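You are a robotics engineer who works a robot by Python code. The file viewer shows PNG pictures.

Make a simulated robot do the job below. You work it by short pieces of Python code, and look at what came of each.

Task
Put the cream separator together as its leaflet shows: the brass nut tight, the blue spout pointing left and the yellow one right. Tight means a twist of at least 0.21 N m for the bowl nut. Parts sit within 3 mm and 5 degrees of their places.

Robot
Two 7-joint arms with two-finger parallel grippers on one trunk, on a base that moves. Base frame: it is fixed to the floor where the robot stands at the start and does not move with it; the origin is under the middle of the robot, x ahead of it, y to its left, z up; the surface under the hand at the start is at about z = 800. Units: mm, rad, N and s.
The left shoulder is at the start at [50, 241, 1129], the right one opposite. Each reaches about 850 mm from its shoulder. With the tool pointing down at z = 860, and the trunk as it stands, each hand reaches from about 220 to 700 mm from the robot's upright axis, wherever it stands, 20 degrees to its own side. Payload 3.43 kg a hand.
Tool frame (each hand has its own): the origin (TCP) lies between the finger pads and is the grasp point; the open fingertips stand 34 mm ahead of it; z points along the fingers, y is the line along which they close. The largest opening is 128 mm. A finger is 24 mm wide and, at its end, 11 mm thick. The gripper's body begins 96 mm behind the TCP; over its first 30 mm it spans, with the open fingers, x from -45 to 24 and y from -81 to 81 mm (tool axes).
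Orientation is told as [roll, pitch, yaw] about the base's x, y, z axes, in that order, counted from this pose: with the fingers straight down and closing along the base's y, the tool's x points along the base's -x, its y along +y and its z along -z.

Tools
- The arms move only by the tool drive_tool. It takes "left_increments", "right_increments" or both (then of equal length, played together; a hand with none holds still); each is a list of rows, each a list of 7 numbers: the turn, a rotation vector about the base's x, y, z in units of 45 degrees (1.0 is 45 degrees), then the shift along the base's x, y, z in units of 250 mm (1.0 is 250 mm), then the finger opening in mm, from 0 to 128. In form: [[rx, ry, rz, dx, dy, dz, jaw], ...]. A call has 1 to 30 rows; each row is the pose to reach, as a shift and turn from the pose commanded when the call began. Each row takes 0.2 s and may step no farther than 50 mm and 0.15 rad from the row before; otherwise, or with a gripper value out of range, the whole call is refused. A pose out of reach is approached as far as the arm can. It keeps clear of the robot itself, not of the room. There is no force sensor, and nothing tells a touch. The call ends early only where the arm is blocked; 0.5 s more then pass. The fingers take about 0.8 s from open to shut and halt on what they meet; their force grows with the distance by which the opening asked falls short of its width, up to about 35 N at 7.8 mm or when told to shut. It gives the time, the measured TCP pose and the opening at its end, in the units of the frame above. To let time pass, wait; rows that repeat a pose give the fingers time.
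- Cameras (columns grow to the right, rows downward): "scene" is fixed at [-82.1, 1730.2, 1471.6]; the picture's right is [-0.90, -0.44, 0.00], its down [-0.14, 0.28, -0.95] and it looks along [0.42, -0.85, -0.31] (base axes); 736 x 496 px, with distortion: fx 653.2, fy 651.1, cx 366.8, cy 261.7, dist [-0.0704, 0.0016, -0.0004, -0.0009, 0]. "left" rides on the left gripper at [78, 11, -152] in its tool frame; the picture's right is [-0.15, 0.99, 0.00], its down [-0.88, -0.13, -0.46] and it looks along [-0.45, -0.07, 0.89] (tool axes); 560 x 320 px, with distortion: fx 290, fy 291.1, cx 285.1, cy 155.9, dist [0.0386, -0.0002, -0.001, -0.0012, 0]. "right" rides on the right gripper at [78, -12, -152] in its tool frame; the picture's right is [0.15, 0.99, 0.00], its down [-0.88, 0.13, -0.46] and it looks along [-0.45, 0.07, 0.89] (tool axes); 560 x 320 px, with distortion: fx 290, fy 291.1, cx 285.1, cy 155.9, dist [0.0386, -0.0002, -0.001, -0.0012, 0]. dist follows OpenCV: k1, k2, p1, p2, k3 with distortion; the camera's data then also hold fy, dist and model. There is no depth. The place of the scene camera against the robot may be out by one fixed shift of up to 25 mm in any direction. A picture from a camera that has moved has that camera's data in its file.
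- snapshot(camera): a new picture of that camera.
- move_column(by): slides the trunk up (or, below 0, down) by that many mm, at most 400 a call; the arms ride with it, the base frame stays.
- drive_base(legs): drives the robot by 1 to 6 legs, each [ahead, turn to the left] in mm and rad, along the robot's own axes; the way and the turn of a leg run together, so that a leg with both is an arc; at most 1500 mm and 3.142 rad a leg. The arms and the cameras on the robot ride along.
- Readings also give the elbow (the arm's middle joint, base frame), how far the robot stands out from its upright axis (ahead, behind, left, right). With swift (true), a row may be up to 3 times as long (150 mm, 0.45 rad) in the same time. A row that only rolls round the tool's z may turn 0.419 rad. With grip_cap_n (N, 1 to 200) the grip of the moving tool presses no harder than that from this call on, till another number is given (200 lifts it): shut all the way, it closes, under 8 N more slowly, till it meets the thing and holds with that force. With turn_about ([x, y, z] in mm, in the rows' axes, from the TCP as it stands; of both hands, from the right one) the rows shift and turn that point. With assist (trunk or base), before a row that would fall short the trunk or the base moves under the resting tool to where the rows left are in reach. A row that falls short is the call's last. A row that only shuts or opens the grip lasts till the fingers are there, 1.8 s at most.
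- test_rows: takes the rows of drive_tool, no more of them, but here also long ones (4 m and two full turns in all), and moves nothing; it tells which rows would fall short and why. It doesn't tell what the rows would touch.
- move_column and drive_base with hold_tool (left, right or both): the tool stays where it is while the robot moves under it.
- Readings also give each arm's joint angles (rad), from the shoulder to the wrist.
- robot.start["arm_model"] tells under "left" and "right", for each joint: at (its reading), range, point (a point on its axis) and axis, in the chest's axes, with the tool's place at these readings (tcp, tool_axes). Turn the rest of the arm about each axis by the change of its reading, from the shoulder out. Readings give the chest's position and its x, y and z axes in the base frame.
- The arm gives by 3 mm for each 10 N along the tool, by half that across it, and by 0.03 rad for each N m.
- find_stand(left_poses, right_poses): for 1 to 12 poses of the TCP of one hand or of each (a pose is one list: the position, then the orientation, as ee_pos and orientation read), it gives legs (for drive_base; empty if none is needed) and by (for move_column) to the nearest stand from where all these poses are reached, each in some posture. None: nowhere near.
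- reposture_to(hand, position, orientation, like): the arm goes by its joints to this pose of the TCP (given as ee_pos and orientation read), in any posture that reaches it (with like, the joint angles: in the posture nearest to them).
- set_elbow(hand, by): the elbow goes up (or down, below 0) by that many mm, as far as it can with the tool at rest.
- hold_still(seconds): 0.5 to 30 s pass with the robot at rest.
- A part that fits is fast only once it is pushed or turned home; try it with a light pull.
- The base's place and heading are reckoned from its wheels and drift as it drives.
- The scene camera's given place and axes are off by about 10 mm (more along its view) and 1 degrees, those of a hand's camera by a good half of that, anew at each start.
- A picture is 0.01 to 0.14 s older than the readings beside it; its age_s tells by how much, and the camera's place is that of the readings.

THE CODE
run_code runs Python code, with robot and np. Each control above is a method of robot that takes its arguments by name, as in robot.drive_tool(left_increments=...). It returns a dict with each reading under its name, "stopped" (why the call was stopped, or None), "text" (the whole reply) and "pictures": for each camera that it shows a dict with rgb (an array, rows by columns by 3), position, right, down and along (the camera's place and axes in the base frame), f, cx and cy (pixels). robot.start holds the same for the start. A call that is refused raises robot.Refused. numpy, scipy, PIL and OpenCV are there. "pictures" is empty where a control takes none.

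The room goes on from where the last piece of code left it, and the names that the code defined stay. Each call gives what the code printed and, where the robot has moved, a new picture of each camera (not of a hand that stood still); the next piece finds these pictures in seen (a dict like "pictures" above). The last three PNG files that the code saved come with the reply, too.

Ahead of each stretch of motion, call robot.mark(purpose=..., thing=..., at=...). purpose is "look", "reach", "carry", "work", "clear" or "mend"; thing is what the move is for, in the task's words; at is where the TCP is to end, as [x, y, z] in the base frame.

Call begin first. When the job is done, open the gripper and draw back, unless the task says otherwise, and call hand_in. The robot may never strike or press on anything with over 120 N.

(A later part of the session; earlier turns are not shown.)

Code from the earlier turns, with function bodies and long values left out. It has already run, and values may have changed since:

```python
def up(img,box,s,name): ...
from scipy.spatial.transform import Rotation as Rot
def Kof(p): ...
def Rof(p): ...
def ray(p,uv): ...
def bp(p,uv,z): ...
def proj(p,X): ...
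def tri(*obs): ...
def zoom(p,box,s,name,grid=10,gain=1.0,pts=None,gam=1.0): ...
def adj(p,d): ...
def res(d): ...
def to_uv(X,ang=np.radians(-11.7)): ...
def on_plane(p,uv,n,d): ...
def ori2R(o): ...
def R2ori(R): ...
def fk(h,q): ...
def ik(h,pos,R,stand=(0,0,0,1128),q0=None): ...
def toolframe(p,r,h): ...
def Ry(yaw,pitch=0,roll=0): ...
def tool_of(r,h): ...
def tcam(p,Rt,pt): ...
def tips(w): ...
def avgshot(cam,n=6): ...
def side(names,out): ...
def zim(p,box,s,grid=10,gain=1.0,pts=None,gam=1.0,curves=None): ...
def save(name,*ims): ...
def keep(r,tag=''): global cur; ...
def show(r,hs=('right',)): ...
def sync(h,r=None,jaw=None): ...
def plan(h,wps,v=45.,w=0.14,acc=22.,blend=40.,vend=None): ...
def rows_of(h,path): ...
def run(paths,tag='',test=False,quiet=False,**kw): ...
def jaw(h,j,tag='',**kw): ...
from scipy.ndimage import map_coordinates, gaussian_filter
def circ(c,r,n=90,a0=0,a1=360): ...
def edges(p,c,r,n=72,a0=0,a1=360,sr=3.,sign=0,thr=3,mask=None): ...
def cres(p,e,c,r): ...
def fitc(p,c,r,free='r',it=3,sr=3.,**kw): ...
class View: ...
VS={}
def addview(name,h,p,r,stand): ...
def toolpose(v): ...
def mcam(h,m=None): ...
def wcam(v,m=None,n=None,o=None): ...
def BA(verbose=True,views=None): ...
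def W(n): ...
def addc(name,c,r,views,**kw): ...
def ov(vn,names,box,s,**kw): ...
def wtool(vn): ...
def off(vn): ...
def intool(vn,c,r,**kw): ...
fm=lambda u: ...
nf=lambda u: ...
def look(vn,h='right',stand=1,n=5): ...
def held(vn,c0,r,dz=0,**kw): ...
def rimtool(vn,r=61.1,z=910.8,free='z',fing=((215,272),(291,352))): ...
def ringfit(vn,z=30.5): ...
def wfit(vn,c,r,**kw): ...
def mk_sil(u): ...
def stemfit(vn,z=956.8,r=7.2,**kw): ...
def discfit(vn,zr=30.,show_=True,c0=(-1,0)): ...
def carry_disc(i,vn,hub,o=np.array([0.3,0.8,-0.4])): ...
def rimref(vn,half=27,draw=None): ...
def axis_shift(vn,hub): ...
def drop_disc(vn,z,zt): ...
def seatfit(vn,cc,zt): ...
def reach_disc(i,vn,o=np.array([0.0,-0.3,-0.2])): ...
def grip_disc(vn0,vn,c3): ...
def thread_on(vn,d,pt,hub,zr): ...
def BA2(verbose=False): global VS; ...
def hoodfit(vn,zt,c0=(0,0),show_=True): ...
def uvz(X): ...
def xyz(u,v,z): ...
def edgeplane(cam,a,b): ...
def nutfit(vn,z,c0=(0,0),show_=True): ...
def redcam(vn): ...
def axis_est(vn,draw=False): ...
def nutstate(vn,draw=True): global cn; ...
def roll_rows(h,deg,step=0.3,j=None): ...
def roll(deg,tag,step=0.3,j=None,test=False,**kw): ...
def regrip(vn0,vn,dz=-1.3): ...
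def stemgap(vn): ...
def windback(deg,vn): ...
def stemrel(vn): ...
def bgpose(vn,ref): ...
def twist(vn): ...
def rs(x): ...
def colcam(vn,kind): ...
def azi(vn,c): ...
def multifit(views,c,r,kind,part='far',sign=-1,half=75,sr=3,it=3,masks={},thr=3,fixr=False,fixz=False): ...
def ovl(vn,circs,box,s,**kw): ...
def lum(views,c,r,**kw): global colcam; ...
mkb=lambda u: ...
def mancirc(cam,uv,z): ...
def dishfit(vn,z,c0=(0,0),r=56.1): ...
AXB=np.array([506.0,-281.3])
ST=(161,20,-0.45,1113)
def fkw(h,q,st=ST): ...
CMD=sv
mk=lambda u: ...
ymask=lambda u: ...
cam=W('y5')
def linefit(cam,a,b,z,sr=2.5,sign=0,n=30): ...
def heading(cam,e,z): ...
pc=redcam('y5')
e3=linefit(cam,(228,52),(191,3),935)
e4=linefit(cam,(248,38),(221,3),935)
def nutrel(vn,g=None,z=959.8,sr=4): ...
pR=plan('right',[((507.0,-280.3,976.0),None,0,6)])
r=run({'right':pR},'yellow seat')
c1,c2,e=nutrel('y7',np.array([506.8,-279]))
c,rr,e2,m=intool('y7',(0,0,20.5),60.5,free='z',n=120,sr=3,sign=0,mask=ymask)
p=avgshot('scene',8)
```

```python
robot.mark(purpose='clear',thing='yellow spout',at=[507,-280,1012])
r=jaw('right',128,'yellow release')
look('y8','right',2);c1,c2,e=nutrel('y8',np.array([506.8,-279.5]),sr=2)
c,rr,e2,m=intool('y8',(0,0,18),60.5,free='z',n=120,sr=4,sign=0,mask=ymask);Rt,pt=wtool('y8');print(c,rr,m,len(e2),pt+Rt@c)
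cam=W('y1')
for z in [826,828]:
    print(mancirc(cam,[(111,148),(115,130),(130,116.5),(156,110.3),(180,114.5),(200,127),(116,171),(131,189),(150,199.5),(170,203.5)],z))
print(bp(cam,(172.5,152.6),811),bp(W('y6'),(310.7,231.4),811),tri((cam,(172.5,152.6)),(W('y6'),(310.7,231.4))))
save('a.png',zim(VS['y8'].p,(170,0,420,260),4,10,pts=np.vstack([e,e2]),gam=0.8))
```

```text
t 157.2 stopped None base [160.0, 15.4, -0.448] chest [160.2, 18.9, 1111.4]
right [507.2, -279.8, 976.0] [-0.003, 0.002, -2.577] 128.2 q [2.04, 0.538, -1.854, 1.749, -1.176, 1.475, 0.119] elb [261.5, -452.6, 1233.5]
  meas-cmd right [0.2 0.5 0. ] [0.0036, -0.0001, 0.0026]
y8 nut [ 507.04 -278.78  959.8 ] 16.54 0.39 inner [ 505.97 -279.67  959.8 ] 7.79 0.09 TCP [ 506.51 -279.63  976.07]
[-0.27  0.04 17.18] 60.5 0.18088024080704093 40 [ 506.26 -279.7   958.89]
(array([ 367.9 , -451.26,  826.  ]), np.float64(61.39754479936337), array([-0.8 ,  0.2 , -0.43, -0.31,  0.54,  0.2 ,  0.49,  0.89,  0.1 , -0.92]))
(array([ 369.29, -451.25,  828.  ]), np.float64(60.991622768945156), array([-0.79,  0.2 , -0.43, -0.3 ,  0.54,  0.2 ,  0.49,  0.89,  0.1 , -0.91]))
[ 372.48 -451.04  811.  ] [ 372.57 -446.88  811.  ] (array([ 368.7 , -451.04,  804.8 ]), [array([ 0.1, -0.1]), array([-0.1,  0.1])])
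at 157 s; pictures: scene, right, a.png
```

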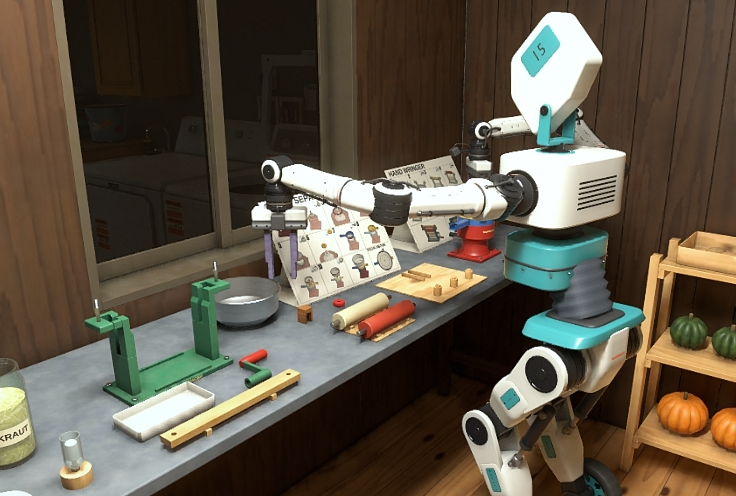

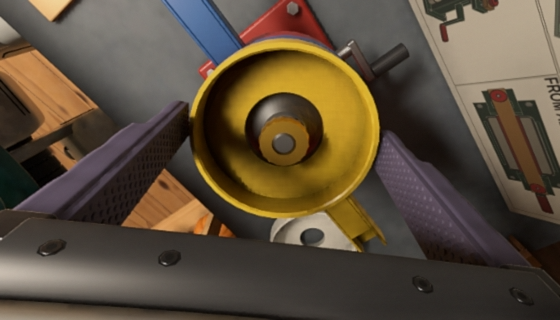

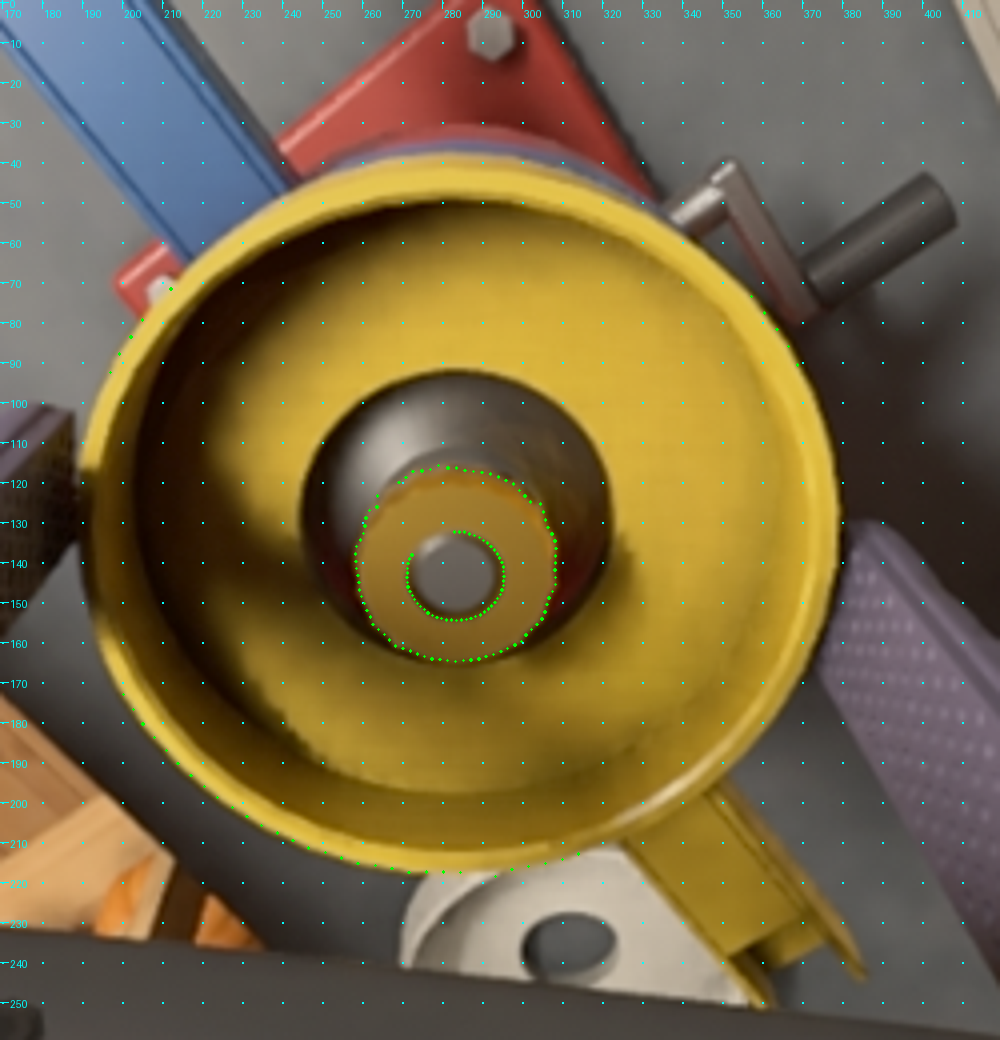

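```python
WB=np.array([369.0,-451.2])
pR=plan('right',[((507,-280.3,1012),None,128,25),((405,-410,1008),Ry(-130),128),((WB[0],WB[1],950),Ry(-125),128),((WB[0],WB[1],873),None,128,25)],blend=[14,40,40])
for p,R,j in pR: print(np.round(p),round(np.degrees(R2ori(R)[2])))
run({'right':pR},test=True)
robot.mark(purpose='reach',thing='white cover',at=[369,-451,847])
r=run({'right':pR},'white hover')
look('w1','right',2);cam=W('w1')
c,rr,e,m=fitc(cam,np.r_[WB,827.5],60.5,free='z',n=120,sr=4,sign=-1,mask=lambda u:u[1]>65);print(c,rr,m,len(e))
print(wtool('w1')[1],off('w1'))
save('a.png',zim(VS['w1'].p,(170,0,420,260),4,10,pts=e,gam=0.9))
```

```text
[ 507. -280.  986.] -148
[ 505. -283. 1008.] -148
[ 490. -302. 1011.] -145
[ 464. -335. 1010.] -140
[ 438. -368. 1009.] -136
[ 412. -401. 1004.] -130
[ 389. -428.  982.] -128
[ 375. -444.  952.] -125
[ 370. -450.  930.] -125
[ 369. -451.  906.] -125
[ 369. -451.  883.] -125
[ 369. -451.  873.] -125
12 rows: every row is in reach
t 160.1 stopped None base [160.0, 15.4, -0.448] chest [162.0, 19.4, 1114.1]
right [368.6, -450.1, 872.3] [0.0, -0.002, -2.185] 128.2 q [1.894, 1.239, -1.967, 2.044, -1.518, 1.445, -0.627] elb [79.8, -526.8, 1144.0]
  meas-cmd right [-0.4  1.1 -0.7] [-0.0016, 0.0011, -0.0033]
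[ 369.14 -452.38  827.82] 60.5 0.09042875588673491 88
[ 368.36 -450.05  872.42] (array([-0.64,  1.15, -0.58]), array([-0.,  0., -0.]))
at 160 s; pictures: scene, right, a.png
```

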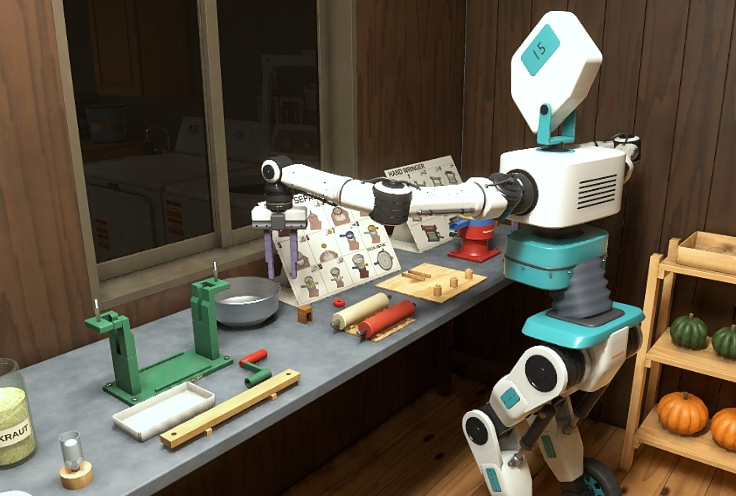

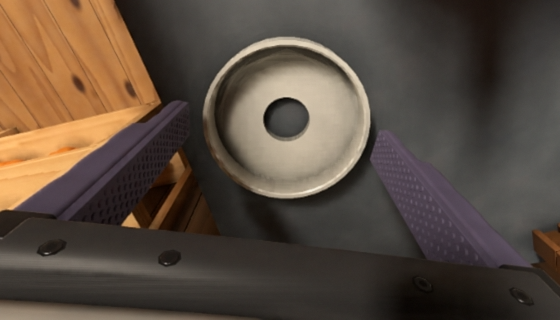

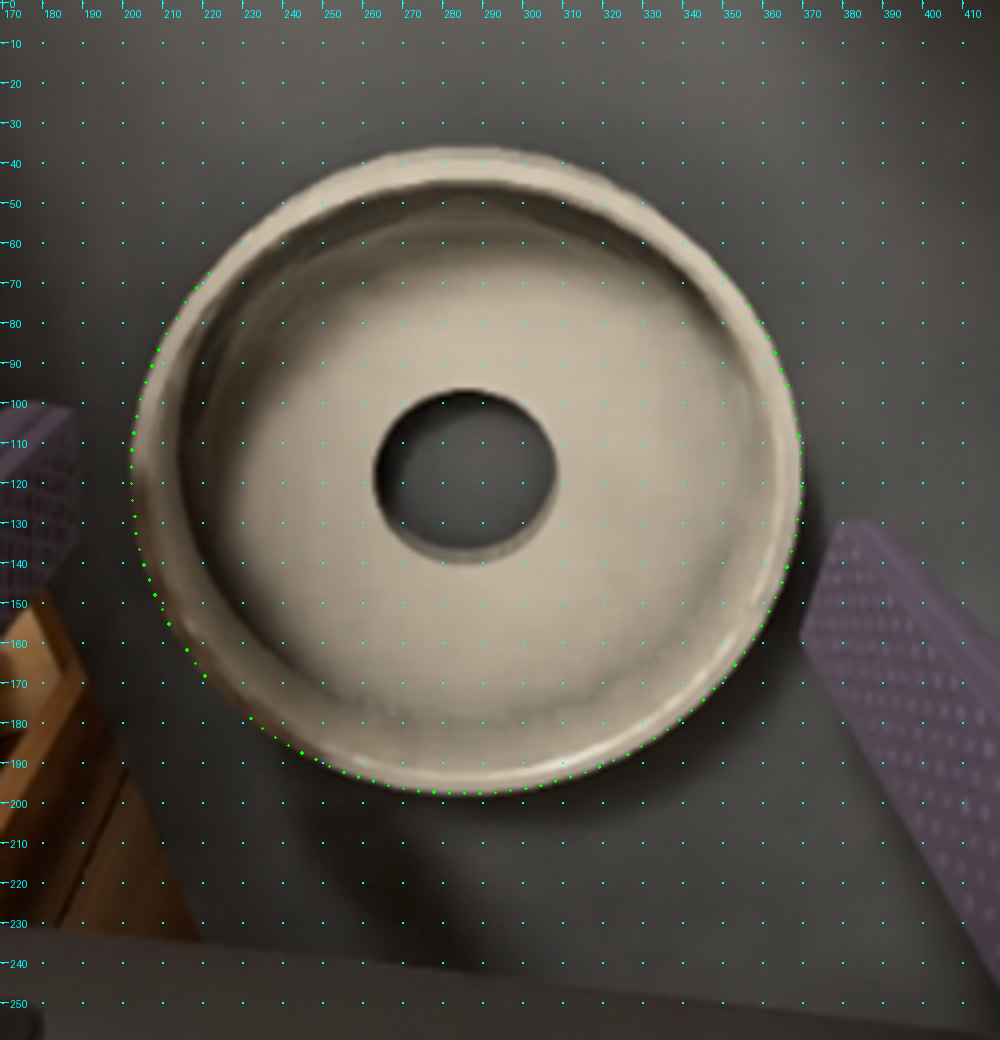

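```python
p=CMD['right']['p']+[0.7,-2.1,0]
pl=plan('right',[((p[0],p[1],867),None,128,10),((p[0],p[1],848.3),None,128,10)],blend=4)
r=run({'right':pl},'white down')
look('w2','right',2)
wmask=lambda u:u[1]>70 and not(u[1]>95 and u[1]<170)
c,rr,e,m=intool('w2',(0,0,20),60.5,free='z',n=120,sr=4,sign=-1,mask=wmask);print(c,rr,m,len(e))
if abs(c[0])<1.5 and abs(c[1])<2.5:
    r=jaw('right',0,'white grip',grip_cap_n=28)
    look('w3','right',2)
    cw_t,rr,e,m=intool('w3',(0,0,20),60.5,free='z',n=120,sr=4,sign=-1,mask=wmask);print(cw_t,rr,m,len(e))
    for z in [39,41,43]:
        ch,rh,eh,mh=intool('w3',(0,0,z),17.5,free='r',n=90,sr=4,sign=1,mask=lambda u:u[1]<135);print('hole',ch,rh,mh)
    print(wtool('w3')[1])
    save('a.png',zim(VS['w3'].p,(170,0,420,260),4,10,pts=np.vstack([e,eh]),gam=0.9))
```

```text
t 161.1 stopped None base [160.0, 15.3, -0.448] chest [162.0, 19.3, 1114.1]
right [370.9, -453.0, 847.8] [0.0, -0.002, -2.185] 128.2 q [1.838, 1.227, -1.984, 2.025, -1.562, 1.388, -0.63] elb [84.7, -527.5, 1140.7]
  meas-cmd right [ 1.2  0.3 -0.5] [-0.0016, 0.0011, -0.0033]
[-0.32 -1.19 20.68] 60.5 0.10715589916066151 56
t 161.8 stopped None base [160.0, 15.4, -0.448] chest [162.0, 19.4, 1114.1]
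right [370.7, -452.9, 847.7] [-0.001, -0.002, -2.185] 120.6 q [1.838, 1.227, -1.984, 2.025, -1.56, 1.389, -0.632] elb [84.7, -527.5, 1140.7]
  meas-cmd right [ 1.   0.4 -0.6] [-0.0011, 0.002, -0.0033]
[-0.4  -0.05 20.64] 60.5 0.10848610531089647 58
hole [ 0.36 -0.21 39.  ] 18.063118128686487 0.07654631399283816
hole [-0.43 -0.1  41.  ] 18.25276078167186 0.08569284154194684
hole [-1.21  0.01 43.  ] 18.436931143471394 0.08887236852741362
[ 370.1  -452.77  848.23]
at 162 s; pictures: scene, right, a.png
```

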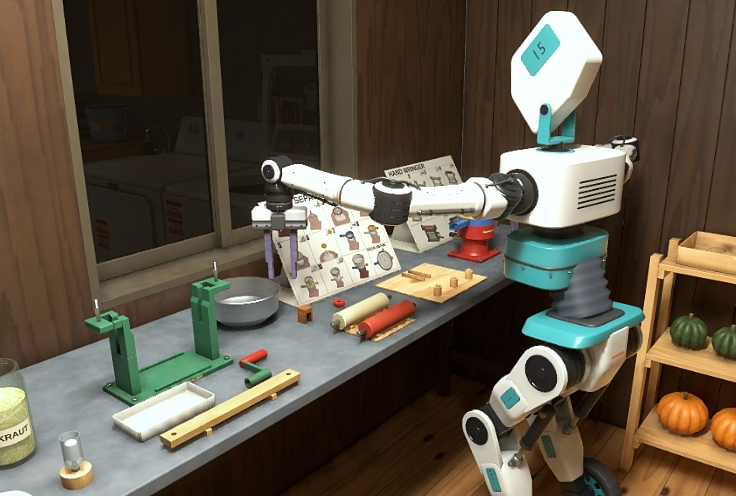

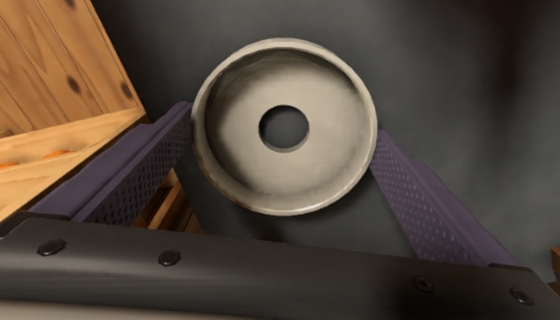

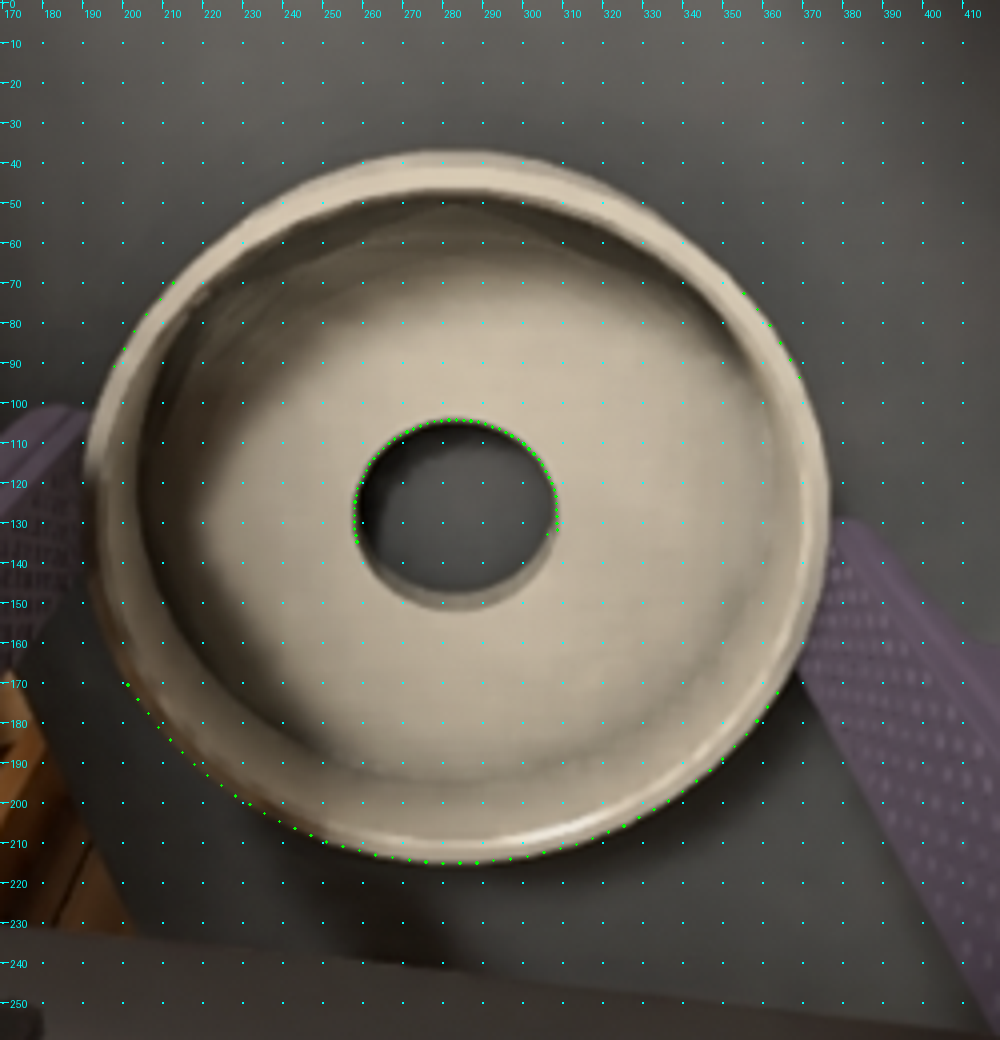

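```python
robot.mark(purpose='carry',thing='white cover',at=[507,-280,1002])
p=CMD['right']['p']
pR=plan('right',[((p[0],p[1],1036),None,0,40),((506.6,-280.0,1028),None,0),((506.6,-280.0,1014),None,0,12)],blend=[45,10])
for q_,R,j in pR: print(np.round(q_),round(np.linalg.norm(q_[:2]-[481,-395])),round(np.linalg.norm(q_[:2]-AXB)))
run({'right':pR},test=True)
r=run({'right':pR},'white carry')
look('w4','right',2);cam=W('w4')
print(wtool('w4')[1],off('w4'))
pts=np.vstack([proj(cam,circ((506.5,-279.5,959.8),7.8,20))])
save('a.png',zim(VS['w4'].p,(170,0,420,260),4,10,pts=pts,gam=0.8))
```

```text
[ 370. -453.  858.] 126 219
[ 370. -453.  888.] 126 219
[ 370. -453.  926.] 126 219
[ 370. -453.  964.] 126 219
[ 370. -453. 1002.] 125 219
[ 384. -436. 1031.] 105 197
[ 410. -402. 1034.] 71 155
[ 436. -369. 1032.] 52 112
[ 463. -335. 1031.] 62 69
[ 487. -304. 1029.] 91 30
[ 501. -287. 1028.] 110 8
[ 506. -280. 1022.] 117 1
[ 507. -280. 1014.] 118 1
13 rows: every row is in reach
t 164.8 stopped None base [160.0, 15.3, -0.448] chest [162.7, 19.1, 1113.6]
right [507.1, -280.7, 1014.3] [-0.004, 0.0, -2.184] 120.6 q [2.07, 0.536, -1.782, 1.703, -1.14, 1.573, -0.286] elb [258.7, -452.4, 1241.1]
  meas-cmd right [ 0.5 -0.7  0.3] [0.0023, 0.0033, -0.0023]
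[ 506.44 -280.53 1013.76] (array([-0.16, -0.53, -0.24]), array([ 0.,  0., -0.]))
at 165 s; pictures: scene, right, a.png
```

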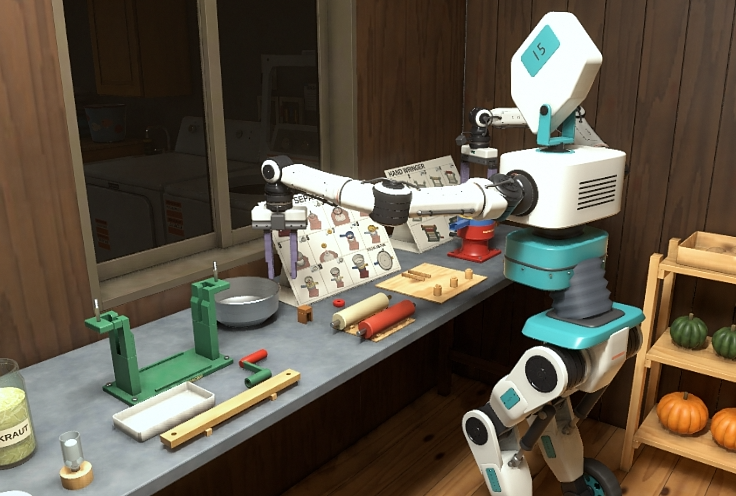

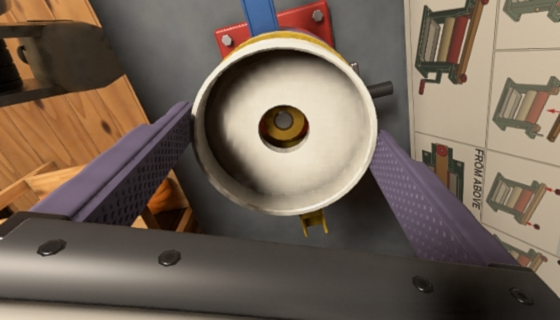

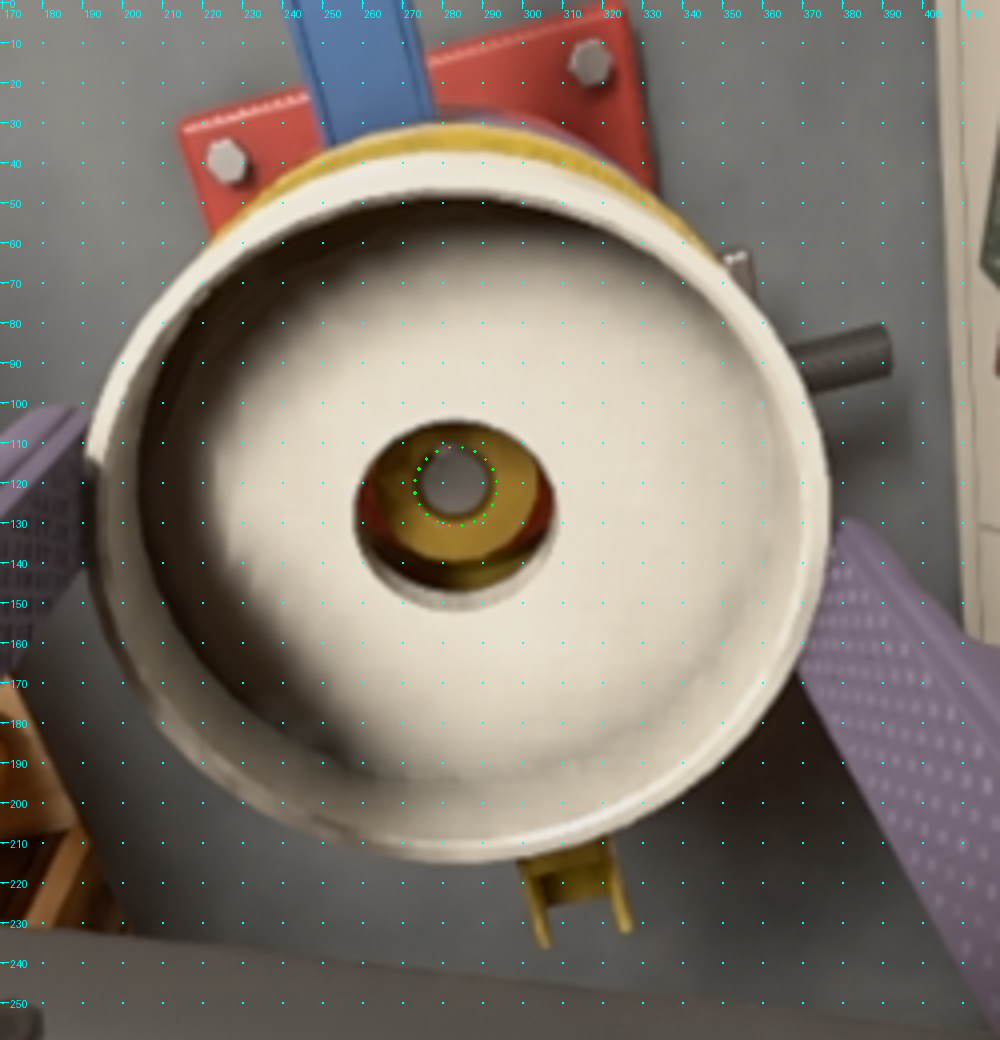

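```python
cam=W('w4')
c2,r2,e2,m2=fitc(cam,np.r_[506.5,-279.3,959.8],7.8,free='r',n=60,sr=1.5,sign=1,thr=1);print('inner',c2,r2,m2,len(e2))
st=bp(cam,(283,120.1),959.8);print('stem',st)
c1,r1,e1,m1=fitc(cam,np.r_[st[:2],959.8],15.6,free='',n=80,sr=1.5,sign=-1,mask=lambda u:u[1]>118);print('nut',c1,r1,m1)
c,rr,e,m=intool('w4',(0,0,20.6),60.5,free='z',n=120,sr=3,sign=-1,mask=wmask);Rt,pt=wtool('w4');print(c,'ring',pt+Rt@c,'at hole',pt+Rt@[-0.4,-0.05,43])
s1=bp(cam,(316.8,14.7),815.5);s2=bp(cam,(226,39.6),815.5);print(s1,s2,'plate',np.degrees(np.arctan2(*(s1-s2)[1::-1])))
tip=(bp(cam,(305.6,235.2),957)+bp(cam,(325.7,231.3),957))/2;print('yellow',np.degrees(np.arctan2(*(tip-c1)[1::-1])),np.linalg.norm((tip-c1)[:2]))
e3=linefit(cam,(251.3,33),(243.5,2),935,sr=1.5,sign=0);e4=linefit(cam,(277.3,27),(273,2),935,sr=1.5);print(heading(cam,e3,935),heading(cam,e4,935))
save('a.png',zim(VS['w4'].p,(245,95,320,160),10,10,pts=np.vstack([e1,e2]),gam=0.7),zim(VS['w4'].p,(230,0,300,65),10,10,pts=np.vstack([e3,e4]),gam=0.9))
```

```text
inner [ 506.54 -278.82  959.8 ] 7.742744407329057 0.005522681829583139 51
stem [ 506.61 -278.5   959.8 ]
nut [ 506.5  -278.84  959.8 ] 15.6 0.10169944847456026
[-0.39 -0.03 20.65] ring [ 506.11 -280.8   993.11] at hole [ 506.   -280.76  970.77]
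[ 569.07 -234.24  815.5 ] [ 467.91 -211.39  815.5 ] plate -12.729839694857661
yellow -101.59081570630741 115.90622822999705
(np.float64(68.86935454725301), np.float64(0.6426560781923275)) (np.float64(75.80466598874054), np.float64(0.06767115935571312))
at 165 s; pictures: a.png
```

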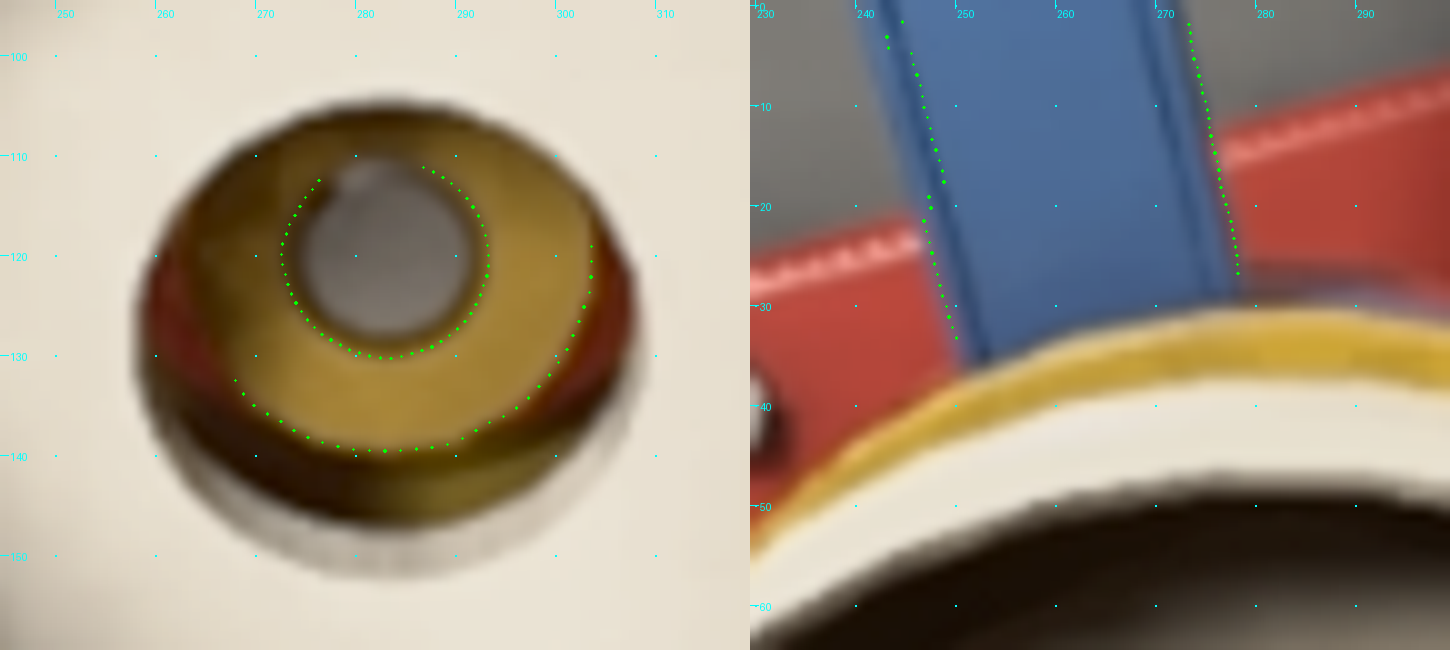

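```python
p=CMD['right']['p']+[0.5,1.7,0]
pR=plan('right',[((p[0],p[1],1010),None,0,4),((p[0],p[1],998.6),None,0,5)],blend=2)
r=run({'right':pR},'white seat');print(r['chest axes'])
look('w5','right',2);cam=W('w5')
c2,r2,e2,m2=fitc(cam,np.r_[506.5,-279,959.8],7.8,free='r',n=60,sr=2.5,sign=1,thr=1);print('inner',c2,r2,m2,len(e2))
c,rr,e,m=intool('w5',(0,0,20.6),60.5,free='z',n=120,sr=3,sign=-1,mask=wmask);Rt,pt=wtool('w5');print(c,'ring',pt+Rt@c,pt)
save('a.png',zim(VS['w5'].p,(170,0,420,260),4,10,pts=e2,gam=0.8))
```

```text
t 165.8 stopped None base [160.0, 15.3, -0.448] chest [162.6, 19.3, 1113.7]
right [506.3, -279.7, 1001.1] [-0.001, -0.002, -2.184] 120.6 q [2.049, 0.536, -1.791, 1.721, -1.162, 1.548, -0.274] elb [263.2, -454.7, 1234.0]
  meas-cmd right [-0.8 -1.4  2.5] [-0.0011, 0.002, -0.0023]
[[0.9002, -0.4355, 0.0001], [0.4355, 0.9002, 0.0], [-0.0001, 0.0, 1.0]]
inner [ 505.66 -280.42  959.8 ] 7.796913149570365 0.07743121839597619 51
[-0.38 -0.02 20.67] ring [ 505.91 -279.94  980.8 ] [ 506.22 -279.63 1001.48]
at 166 s; pictures: scene, right, a.png
```

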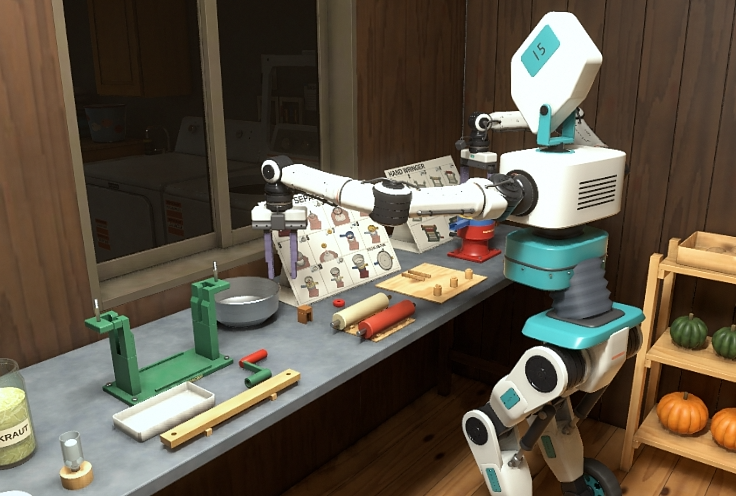

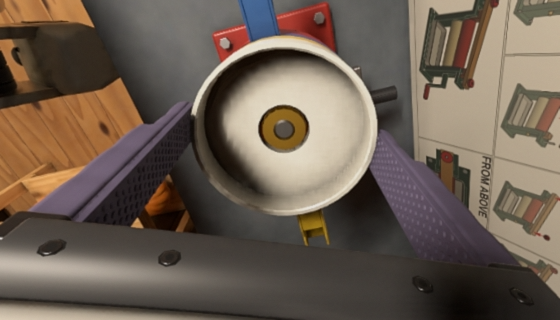

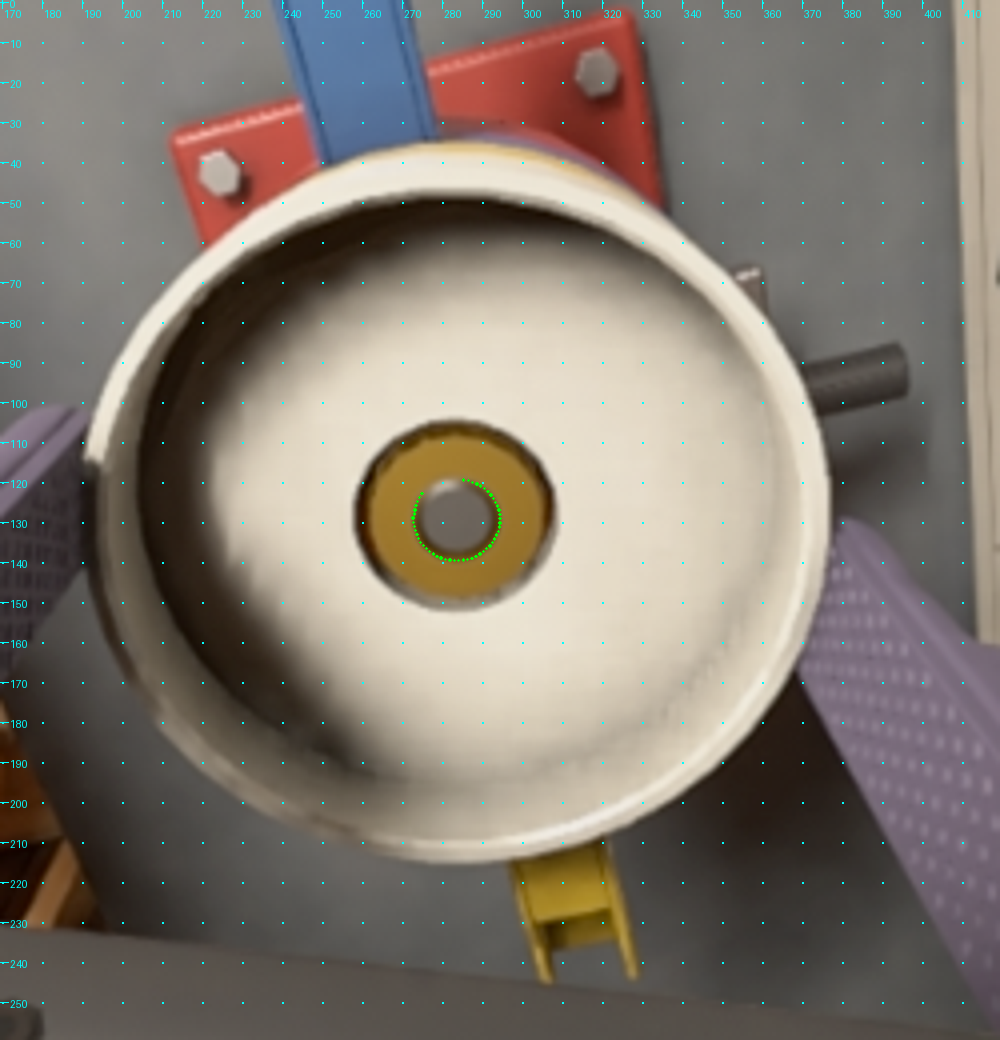

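```python
robot.mark(purpose='clear',thing='white cover',at=[340,-480,1060])
r=jaw('right',128,'white release')
look('w6','right',2);cam=W('w6')
c2,r2,e2,m2=fitc(cam,np.r_[506,-280,959.8],7.8,free='r',n=60,sr=2.5,sign=1,thr=1);print('inner',c2,r2,m2,len(e2))
c,rr,e,m=intool('w6',(0,0,18),60.5,free='z',n=120,sr=4,sign=-1,mask=wmask);Rt,pt=wtool('w6');print(c,'ring',pt+Rt@c,pt)
look('t2','left',2);cam=W('t2')
save('a.png',zim(VS['t2'].p,(0,0,290,240),5,10,gam=0.9))
print(wtool('t2')[1],wtool('t1')[1])
```

```text
t 166.6 stopped None base [160.0, 15.4, -0.448] chest [162.6, 19.3, 1113.6]
right [507.1, -277.6, 999.8] [-0.001, -0.002, -2.184] 128.3 q [2.046, 0.536, -1.792, 1.723, -1.164, 1.545, -0.272] elb [262.0, -453.3, 1236.4]
  meas-cmd right [0.  0.7 1.2] [-0.0011, 0.002, -0.0023]
inner [ 506.97 -279.3   959.8 ] 7.76989257482548 0.05497978940344925 50
[-0.42  0.05 18.61] ring [ 507.3  -278.67  981.07] [ 507.58 -278.29  999.68]
[781.56 455.06 949.49] [780.61 455.06 949.14]
at 167 s; pictures: scene, right, a.png
```

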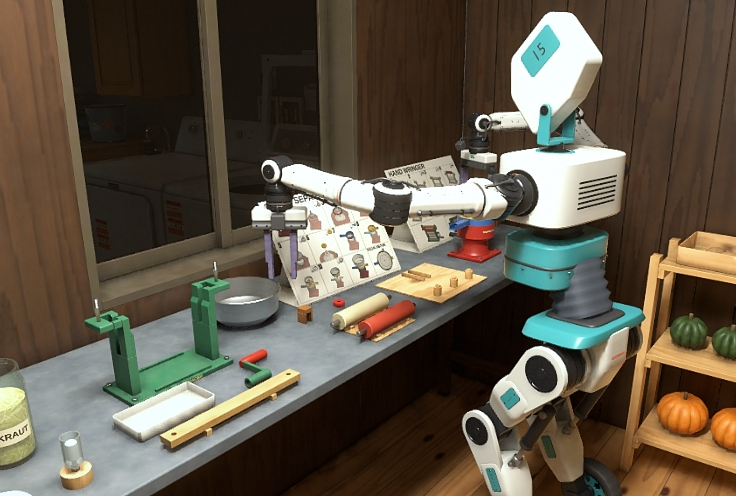

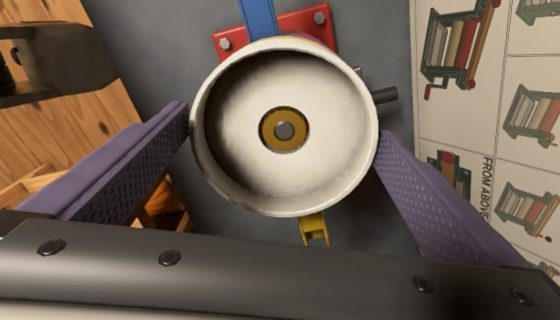

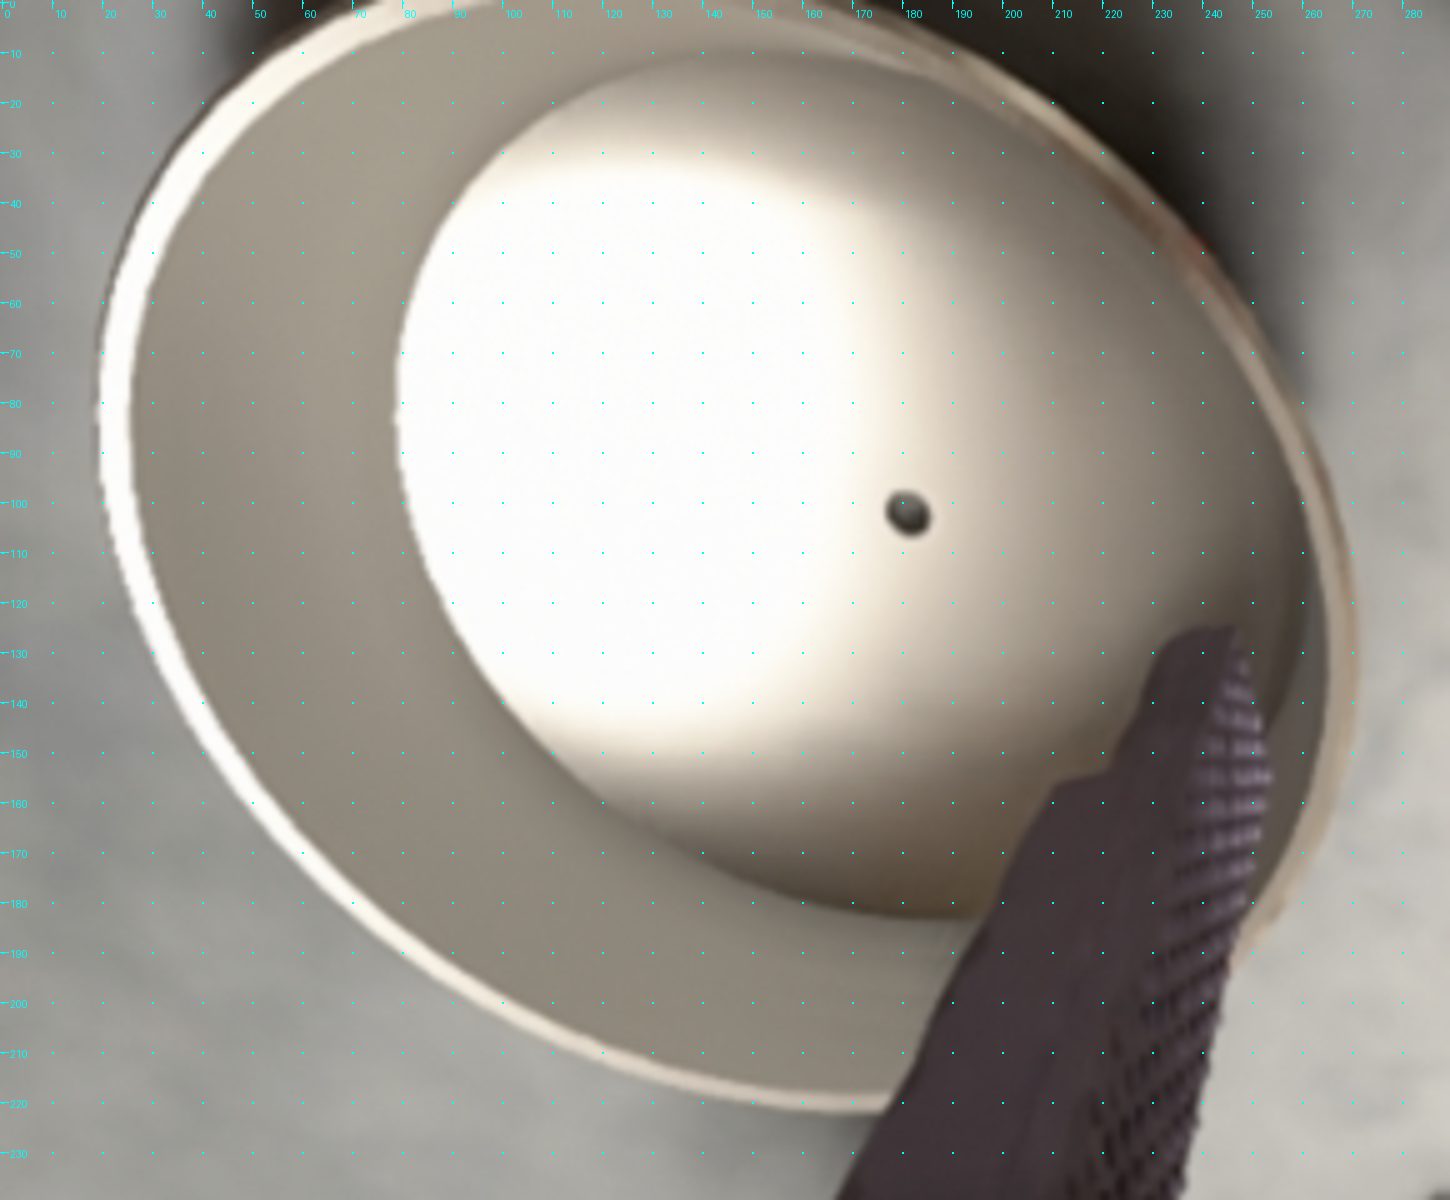

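```python
cam=W('t2')
inn=[(26,80),(29,57),(40,35),(60,14),(80,3.5),(28,108),(40,138),(60,168),(90,194),(130,212.5),(170,218),(265,130),(262,105),(255,83),(240,58),(256,172)]
ci,ri,_=mancirc(cam,inn,881);print(ci,ri,_)
tm=lambda u:not(u[1]>118 and 168<u[0]<258 and (u[1]>175 or u[0]<254)) 
ci,ri,ei,mi=fitc(cam,ci,ri,free='r',n=240,sr=2,sign=1,mask=tm);print('inner',ci,ri,mi,len(ei))
co,ro,eo,mo=fitc(cam,ci,ri+3.6,free='r',n=240,sr=1.5,sign=-1,mask=lambda u:tm(u) and u[0]<180);print('outer',co,ro,mo,len(eo))
fl=[(79,80),(84,52),(100,29.5),(86,115),(100,140),(120,159),(150,177),(190,183.5),(130,12.5),(259.5,130)]
for z in [830,834,838,842]: print(mancirc(cam,fl,z)[:2])
for z in [803,808,813,818]: print(z,bp(cam,(181,102.2),z))
print(cam['position'])
save('a.png',zim(VS['t2'].p,(0,0,290,240),4,10,gam=0.9,pts=np.vstack([ei,eo])))
p=avgshot('scene',8);save('b.png',zim(p,(200,262,295,335),12,10,gam=0.7))
```

```text
[881.54 492.48 881.  ] 92.57724640843627 [-0.71 -0.15 -0.29  0.13  0.16 -0.14 -0.48  0.65  1.09  0.4  -0.92 -0.65 -0.21  0.59  0.77 -0.26]
inner [881.63 492.6  881.  ] 92.11488107754963 0.07678937588013952 163
outer [882.29 493.26 881.  ] 95.66090709567644 0.09459859437362089 108
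(array([881.87, 492.5 , 830.  ]), np.float64(85.37176186494919))
(array([880.69, 490.85, 834.  ]), np.float64(84.13018177555526))
(array([879.52, 489.19, 838.  ]), np.float64(82.88860168615912))
(array([878.34, 487.54, 842.  ]), np.float64(81.64702159675782))
803 [883.11 493.87 803.  ]
808 [881.75 491.96 808.  ]
813 [880.38 490.06 813.  ]
818 [879.02 488.15 818.  ]
[ 800.85  378.8  1105.04]
at 167 s; pictures: a.png, b.png
```

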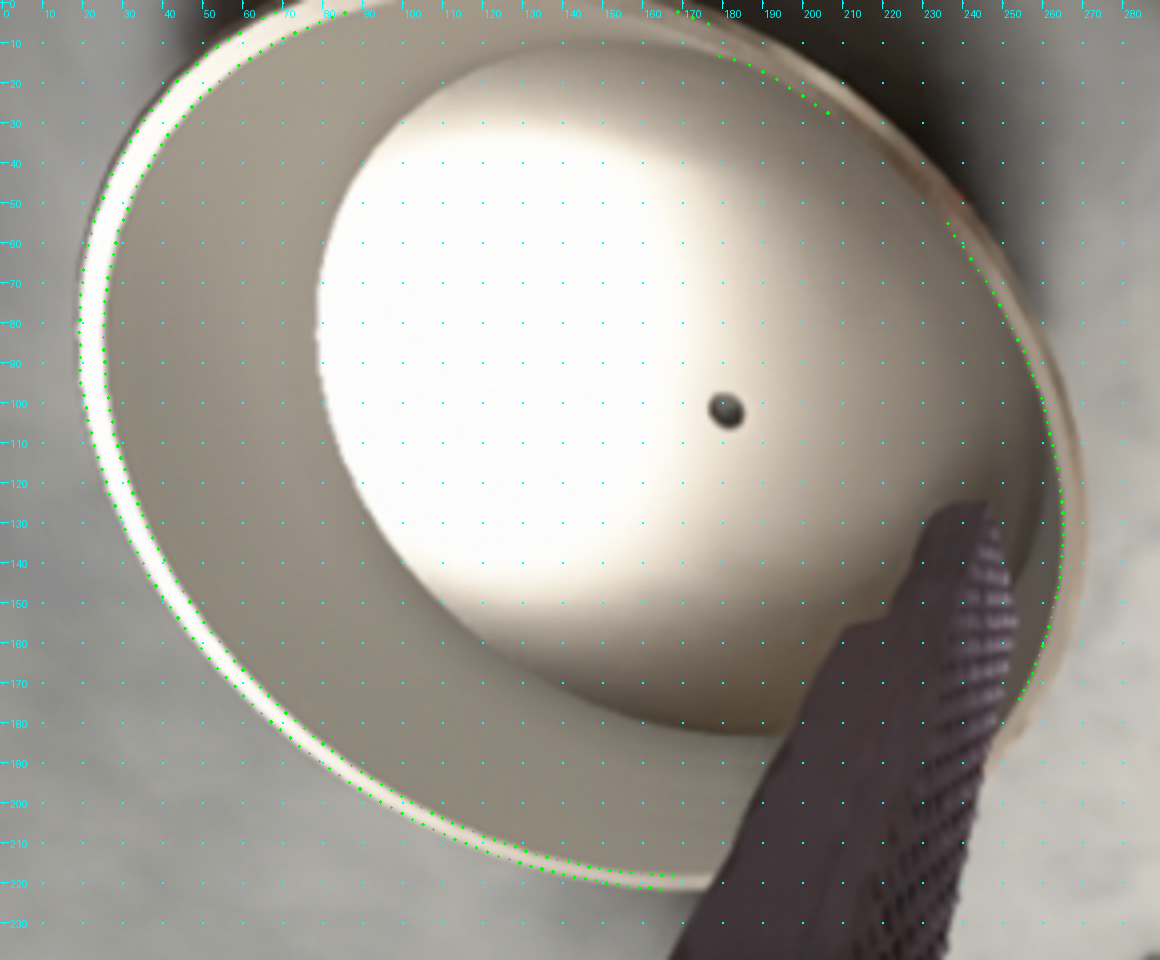

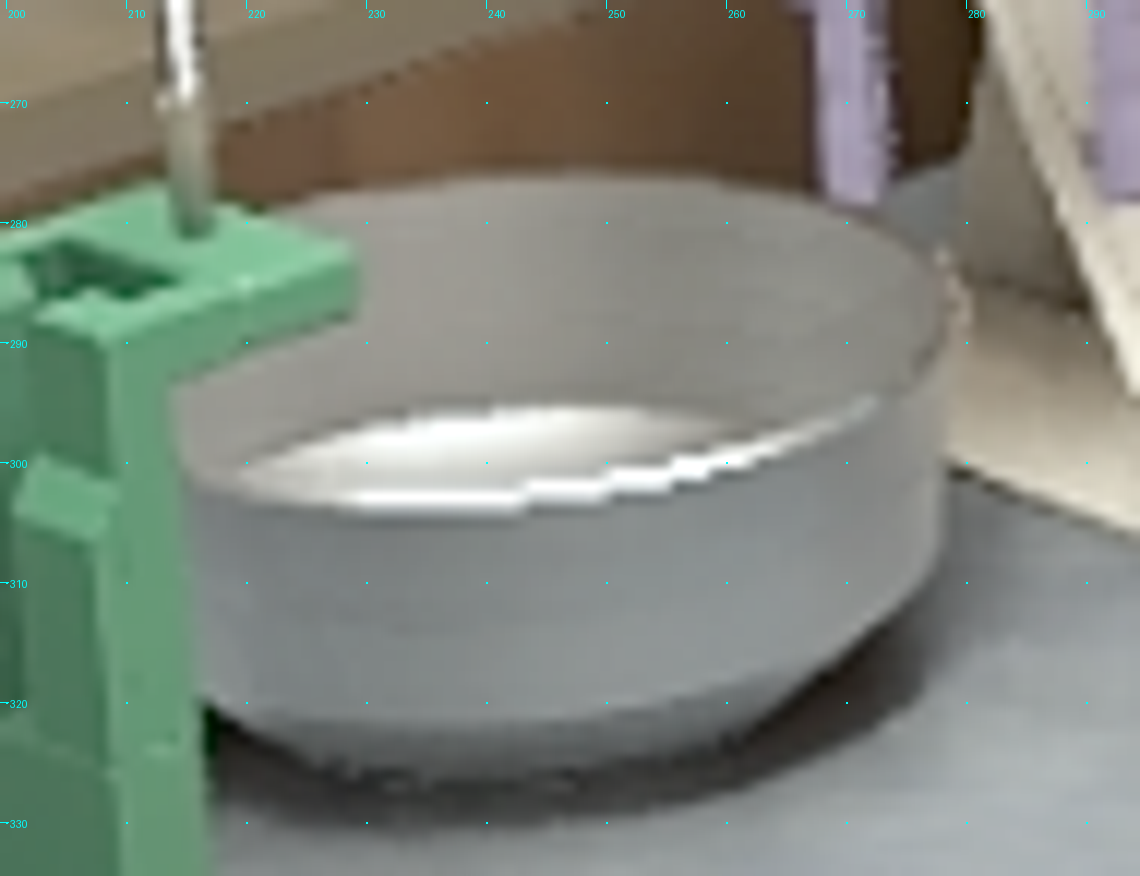

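```python
cf,rf,ef,mf=fitc(cam,(881.8,492.5,830),85.4,free='r',n=240,sr=2,sign=0,thr=1.5,mask=lambda u:tm(u) and u[0]<195 and u[1]>20);print('foot',cf,rf,mf,len(ef))
TB=np.array([881.7,492.6])
def Rtank(az,t=7.7):
    a=np.radians(az);rad=np.array([np.cos(a),np.sin(a),0]);zt=-rad*np.sin(np.radians(t))+np.array([0,0,-np.cos(np.radians(t))])
    ax=np.cross([0,0,-1.],zt);ax/=np.linalg.norm(ax);return Rot.from_rotvec(ax*np.radians(t)).as_matrix()@Ry(az-90)
def ptank(c,az,z,r=92.4): a=np.radians(az);return np.array([c[0]+r*np.cos(a),c[1]+r*np.sin(a),z])
g=ptank(TB,203,869.5);Rg=Rtank(203);print(g,Rg)
pL=plan('left',[(g-62*Rg[:,2],Rg,36,22),(g,None,32,16)],blend=10)
pR=plan('right',[((507,-278.5,1050),None,128,25),((345,-475,1060),None,128)],blend=14)
run({'left':pL,'right':pR},test=True)
ql=np.array(cur['left_joint angles'])
print(ik('left',g,Rg,ST,ql))
for a in [80,100,120,140,160,177]:
    q,e=ik('left',ptank(AXB,a,1048),Rtank(a),ST,np.array([2.1,0,-1.8,1.2,-1,1.6,-0.5]));print(a,q,round(e,1))
```

```text
foot [882.42 492.73 830.  ] 84.85347032001846 0.07443319972572296 92
[796.65 456.5  869.5 ] [[ 0.39 -0.91  0.12]
 [-0.92 -0.39  0.05]
 [ 0.   -0.13 -0.99]]
10 rows: every row is in reach
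(array([ 2.11,  1.55, -2.16,  1.29, -1.62,  1.42, -0.97]), np.float64(0.0004924334653742192))
80 [ 2.02  0.21 -1.58  1.55 -1.14  1.53 -1.51] 0.0
100 [ 2.09  0.17 -1.61  1.64 -1.13  1.48 -1.06] 0.0
120 [ 2.16  0.08 -1.64  1.64 -1.09  1.44 -0.63] 0.0
140 [ 2.23 -0.04 -1.68  1.56 -1.04  1.43 -0.27] 0.0
160 [ 2.22 -0.18 -1.66  1.41 -1.04  1.5   0.07] 0.0
177 [ 2.19 -0.31 -1.65  1.22 -1.06  1.58  0.32] 0.0
at 167 s; pictures: scene
```

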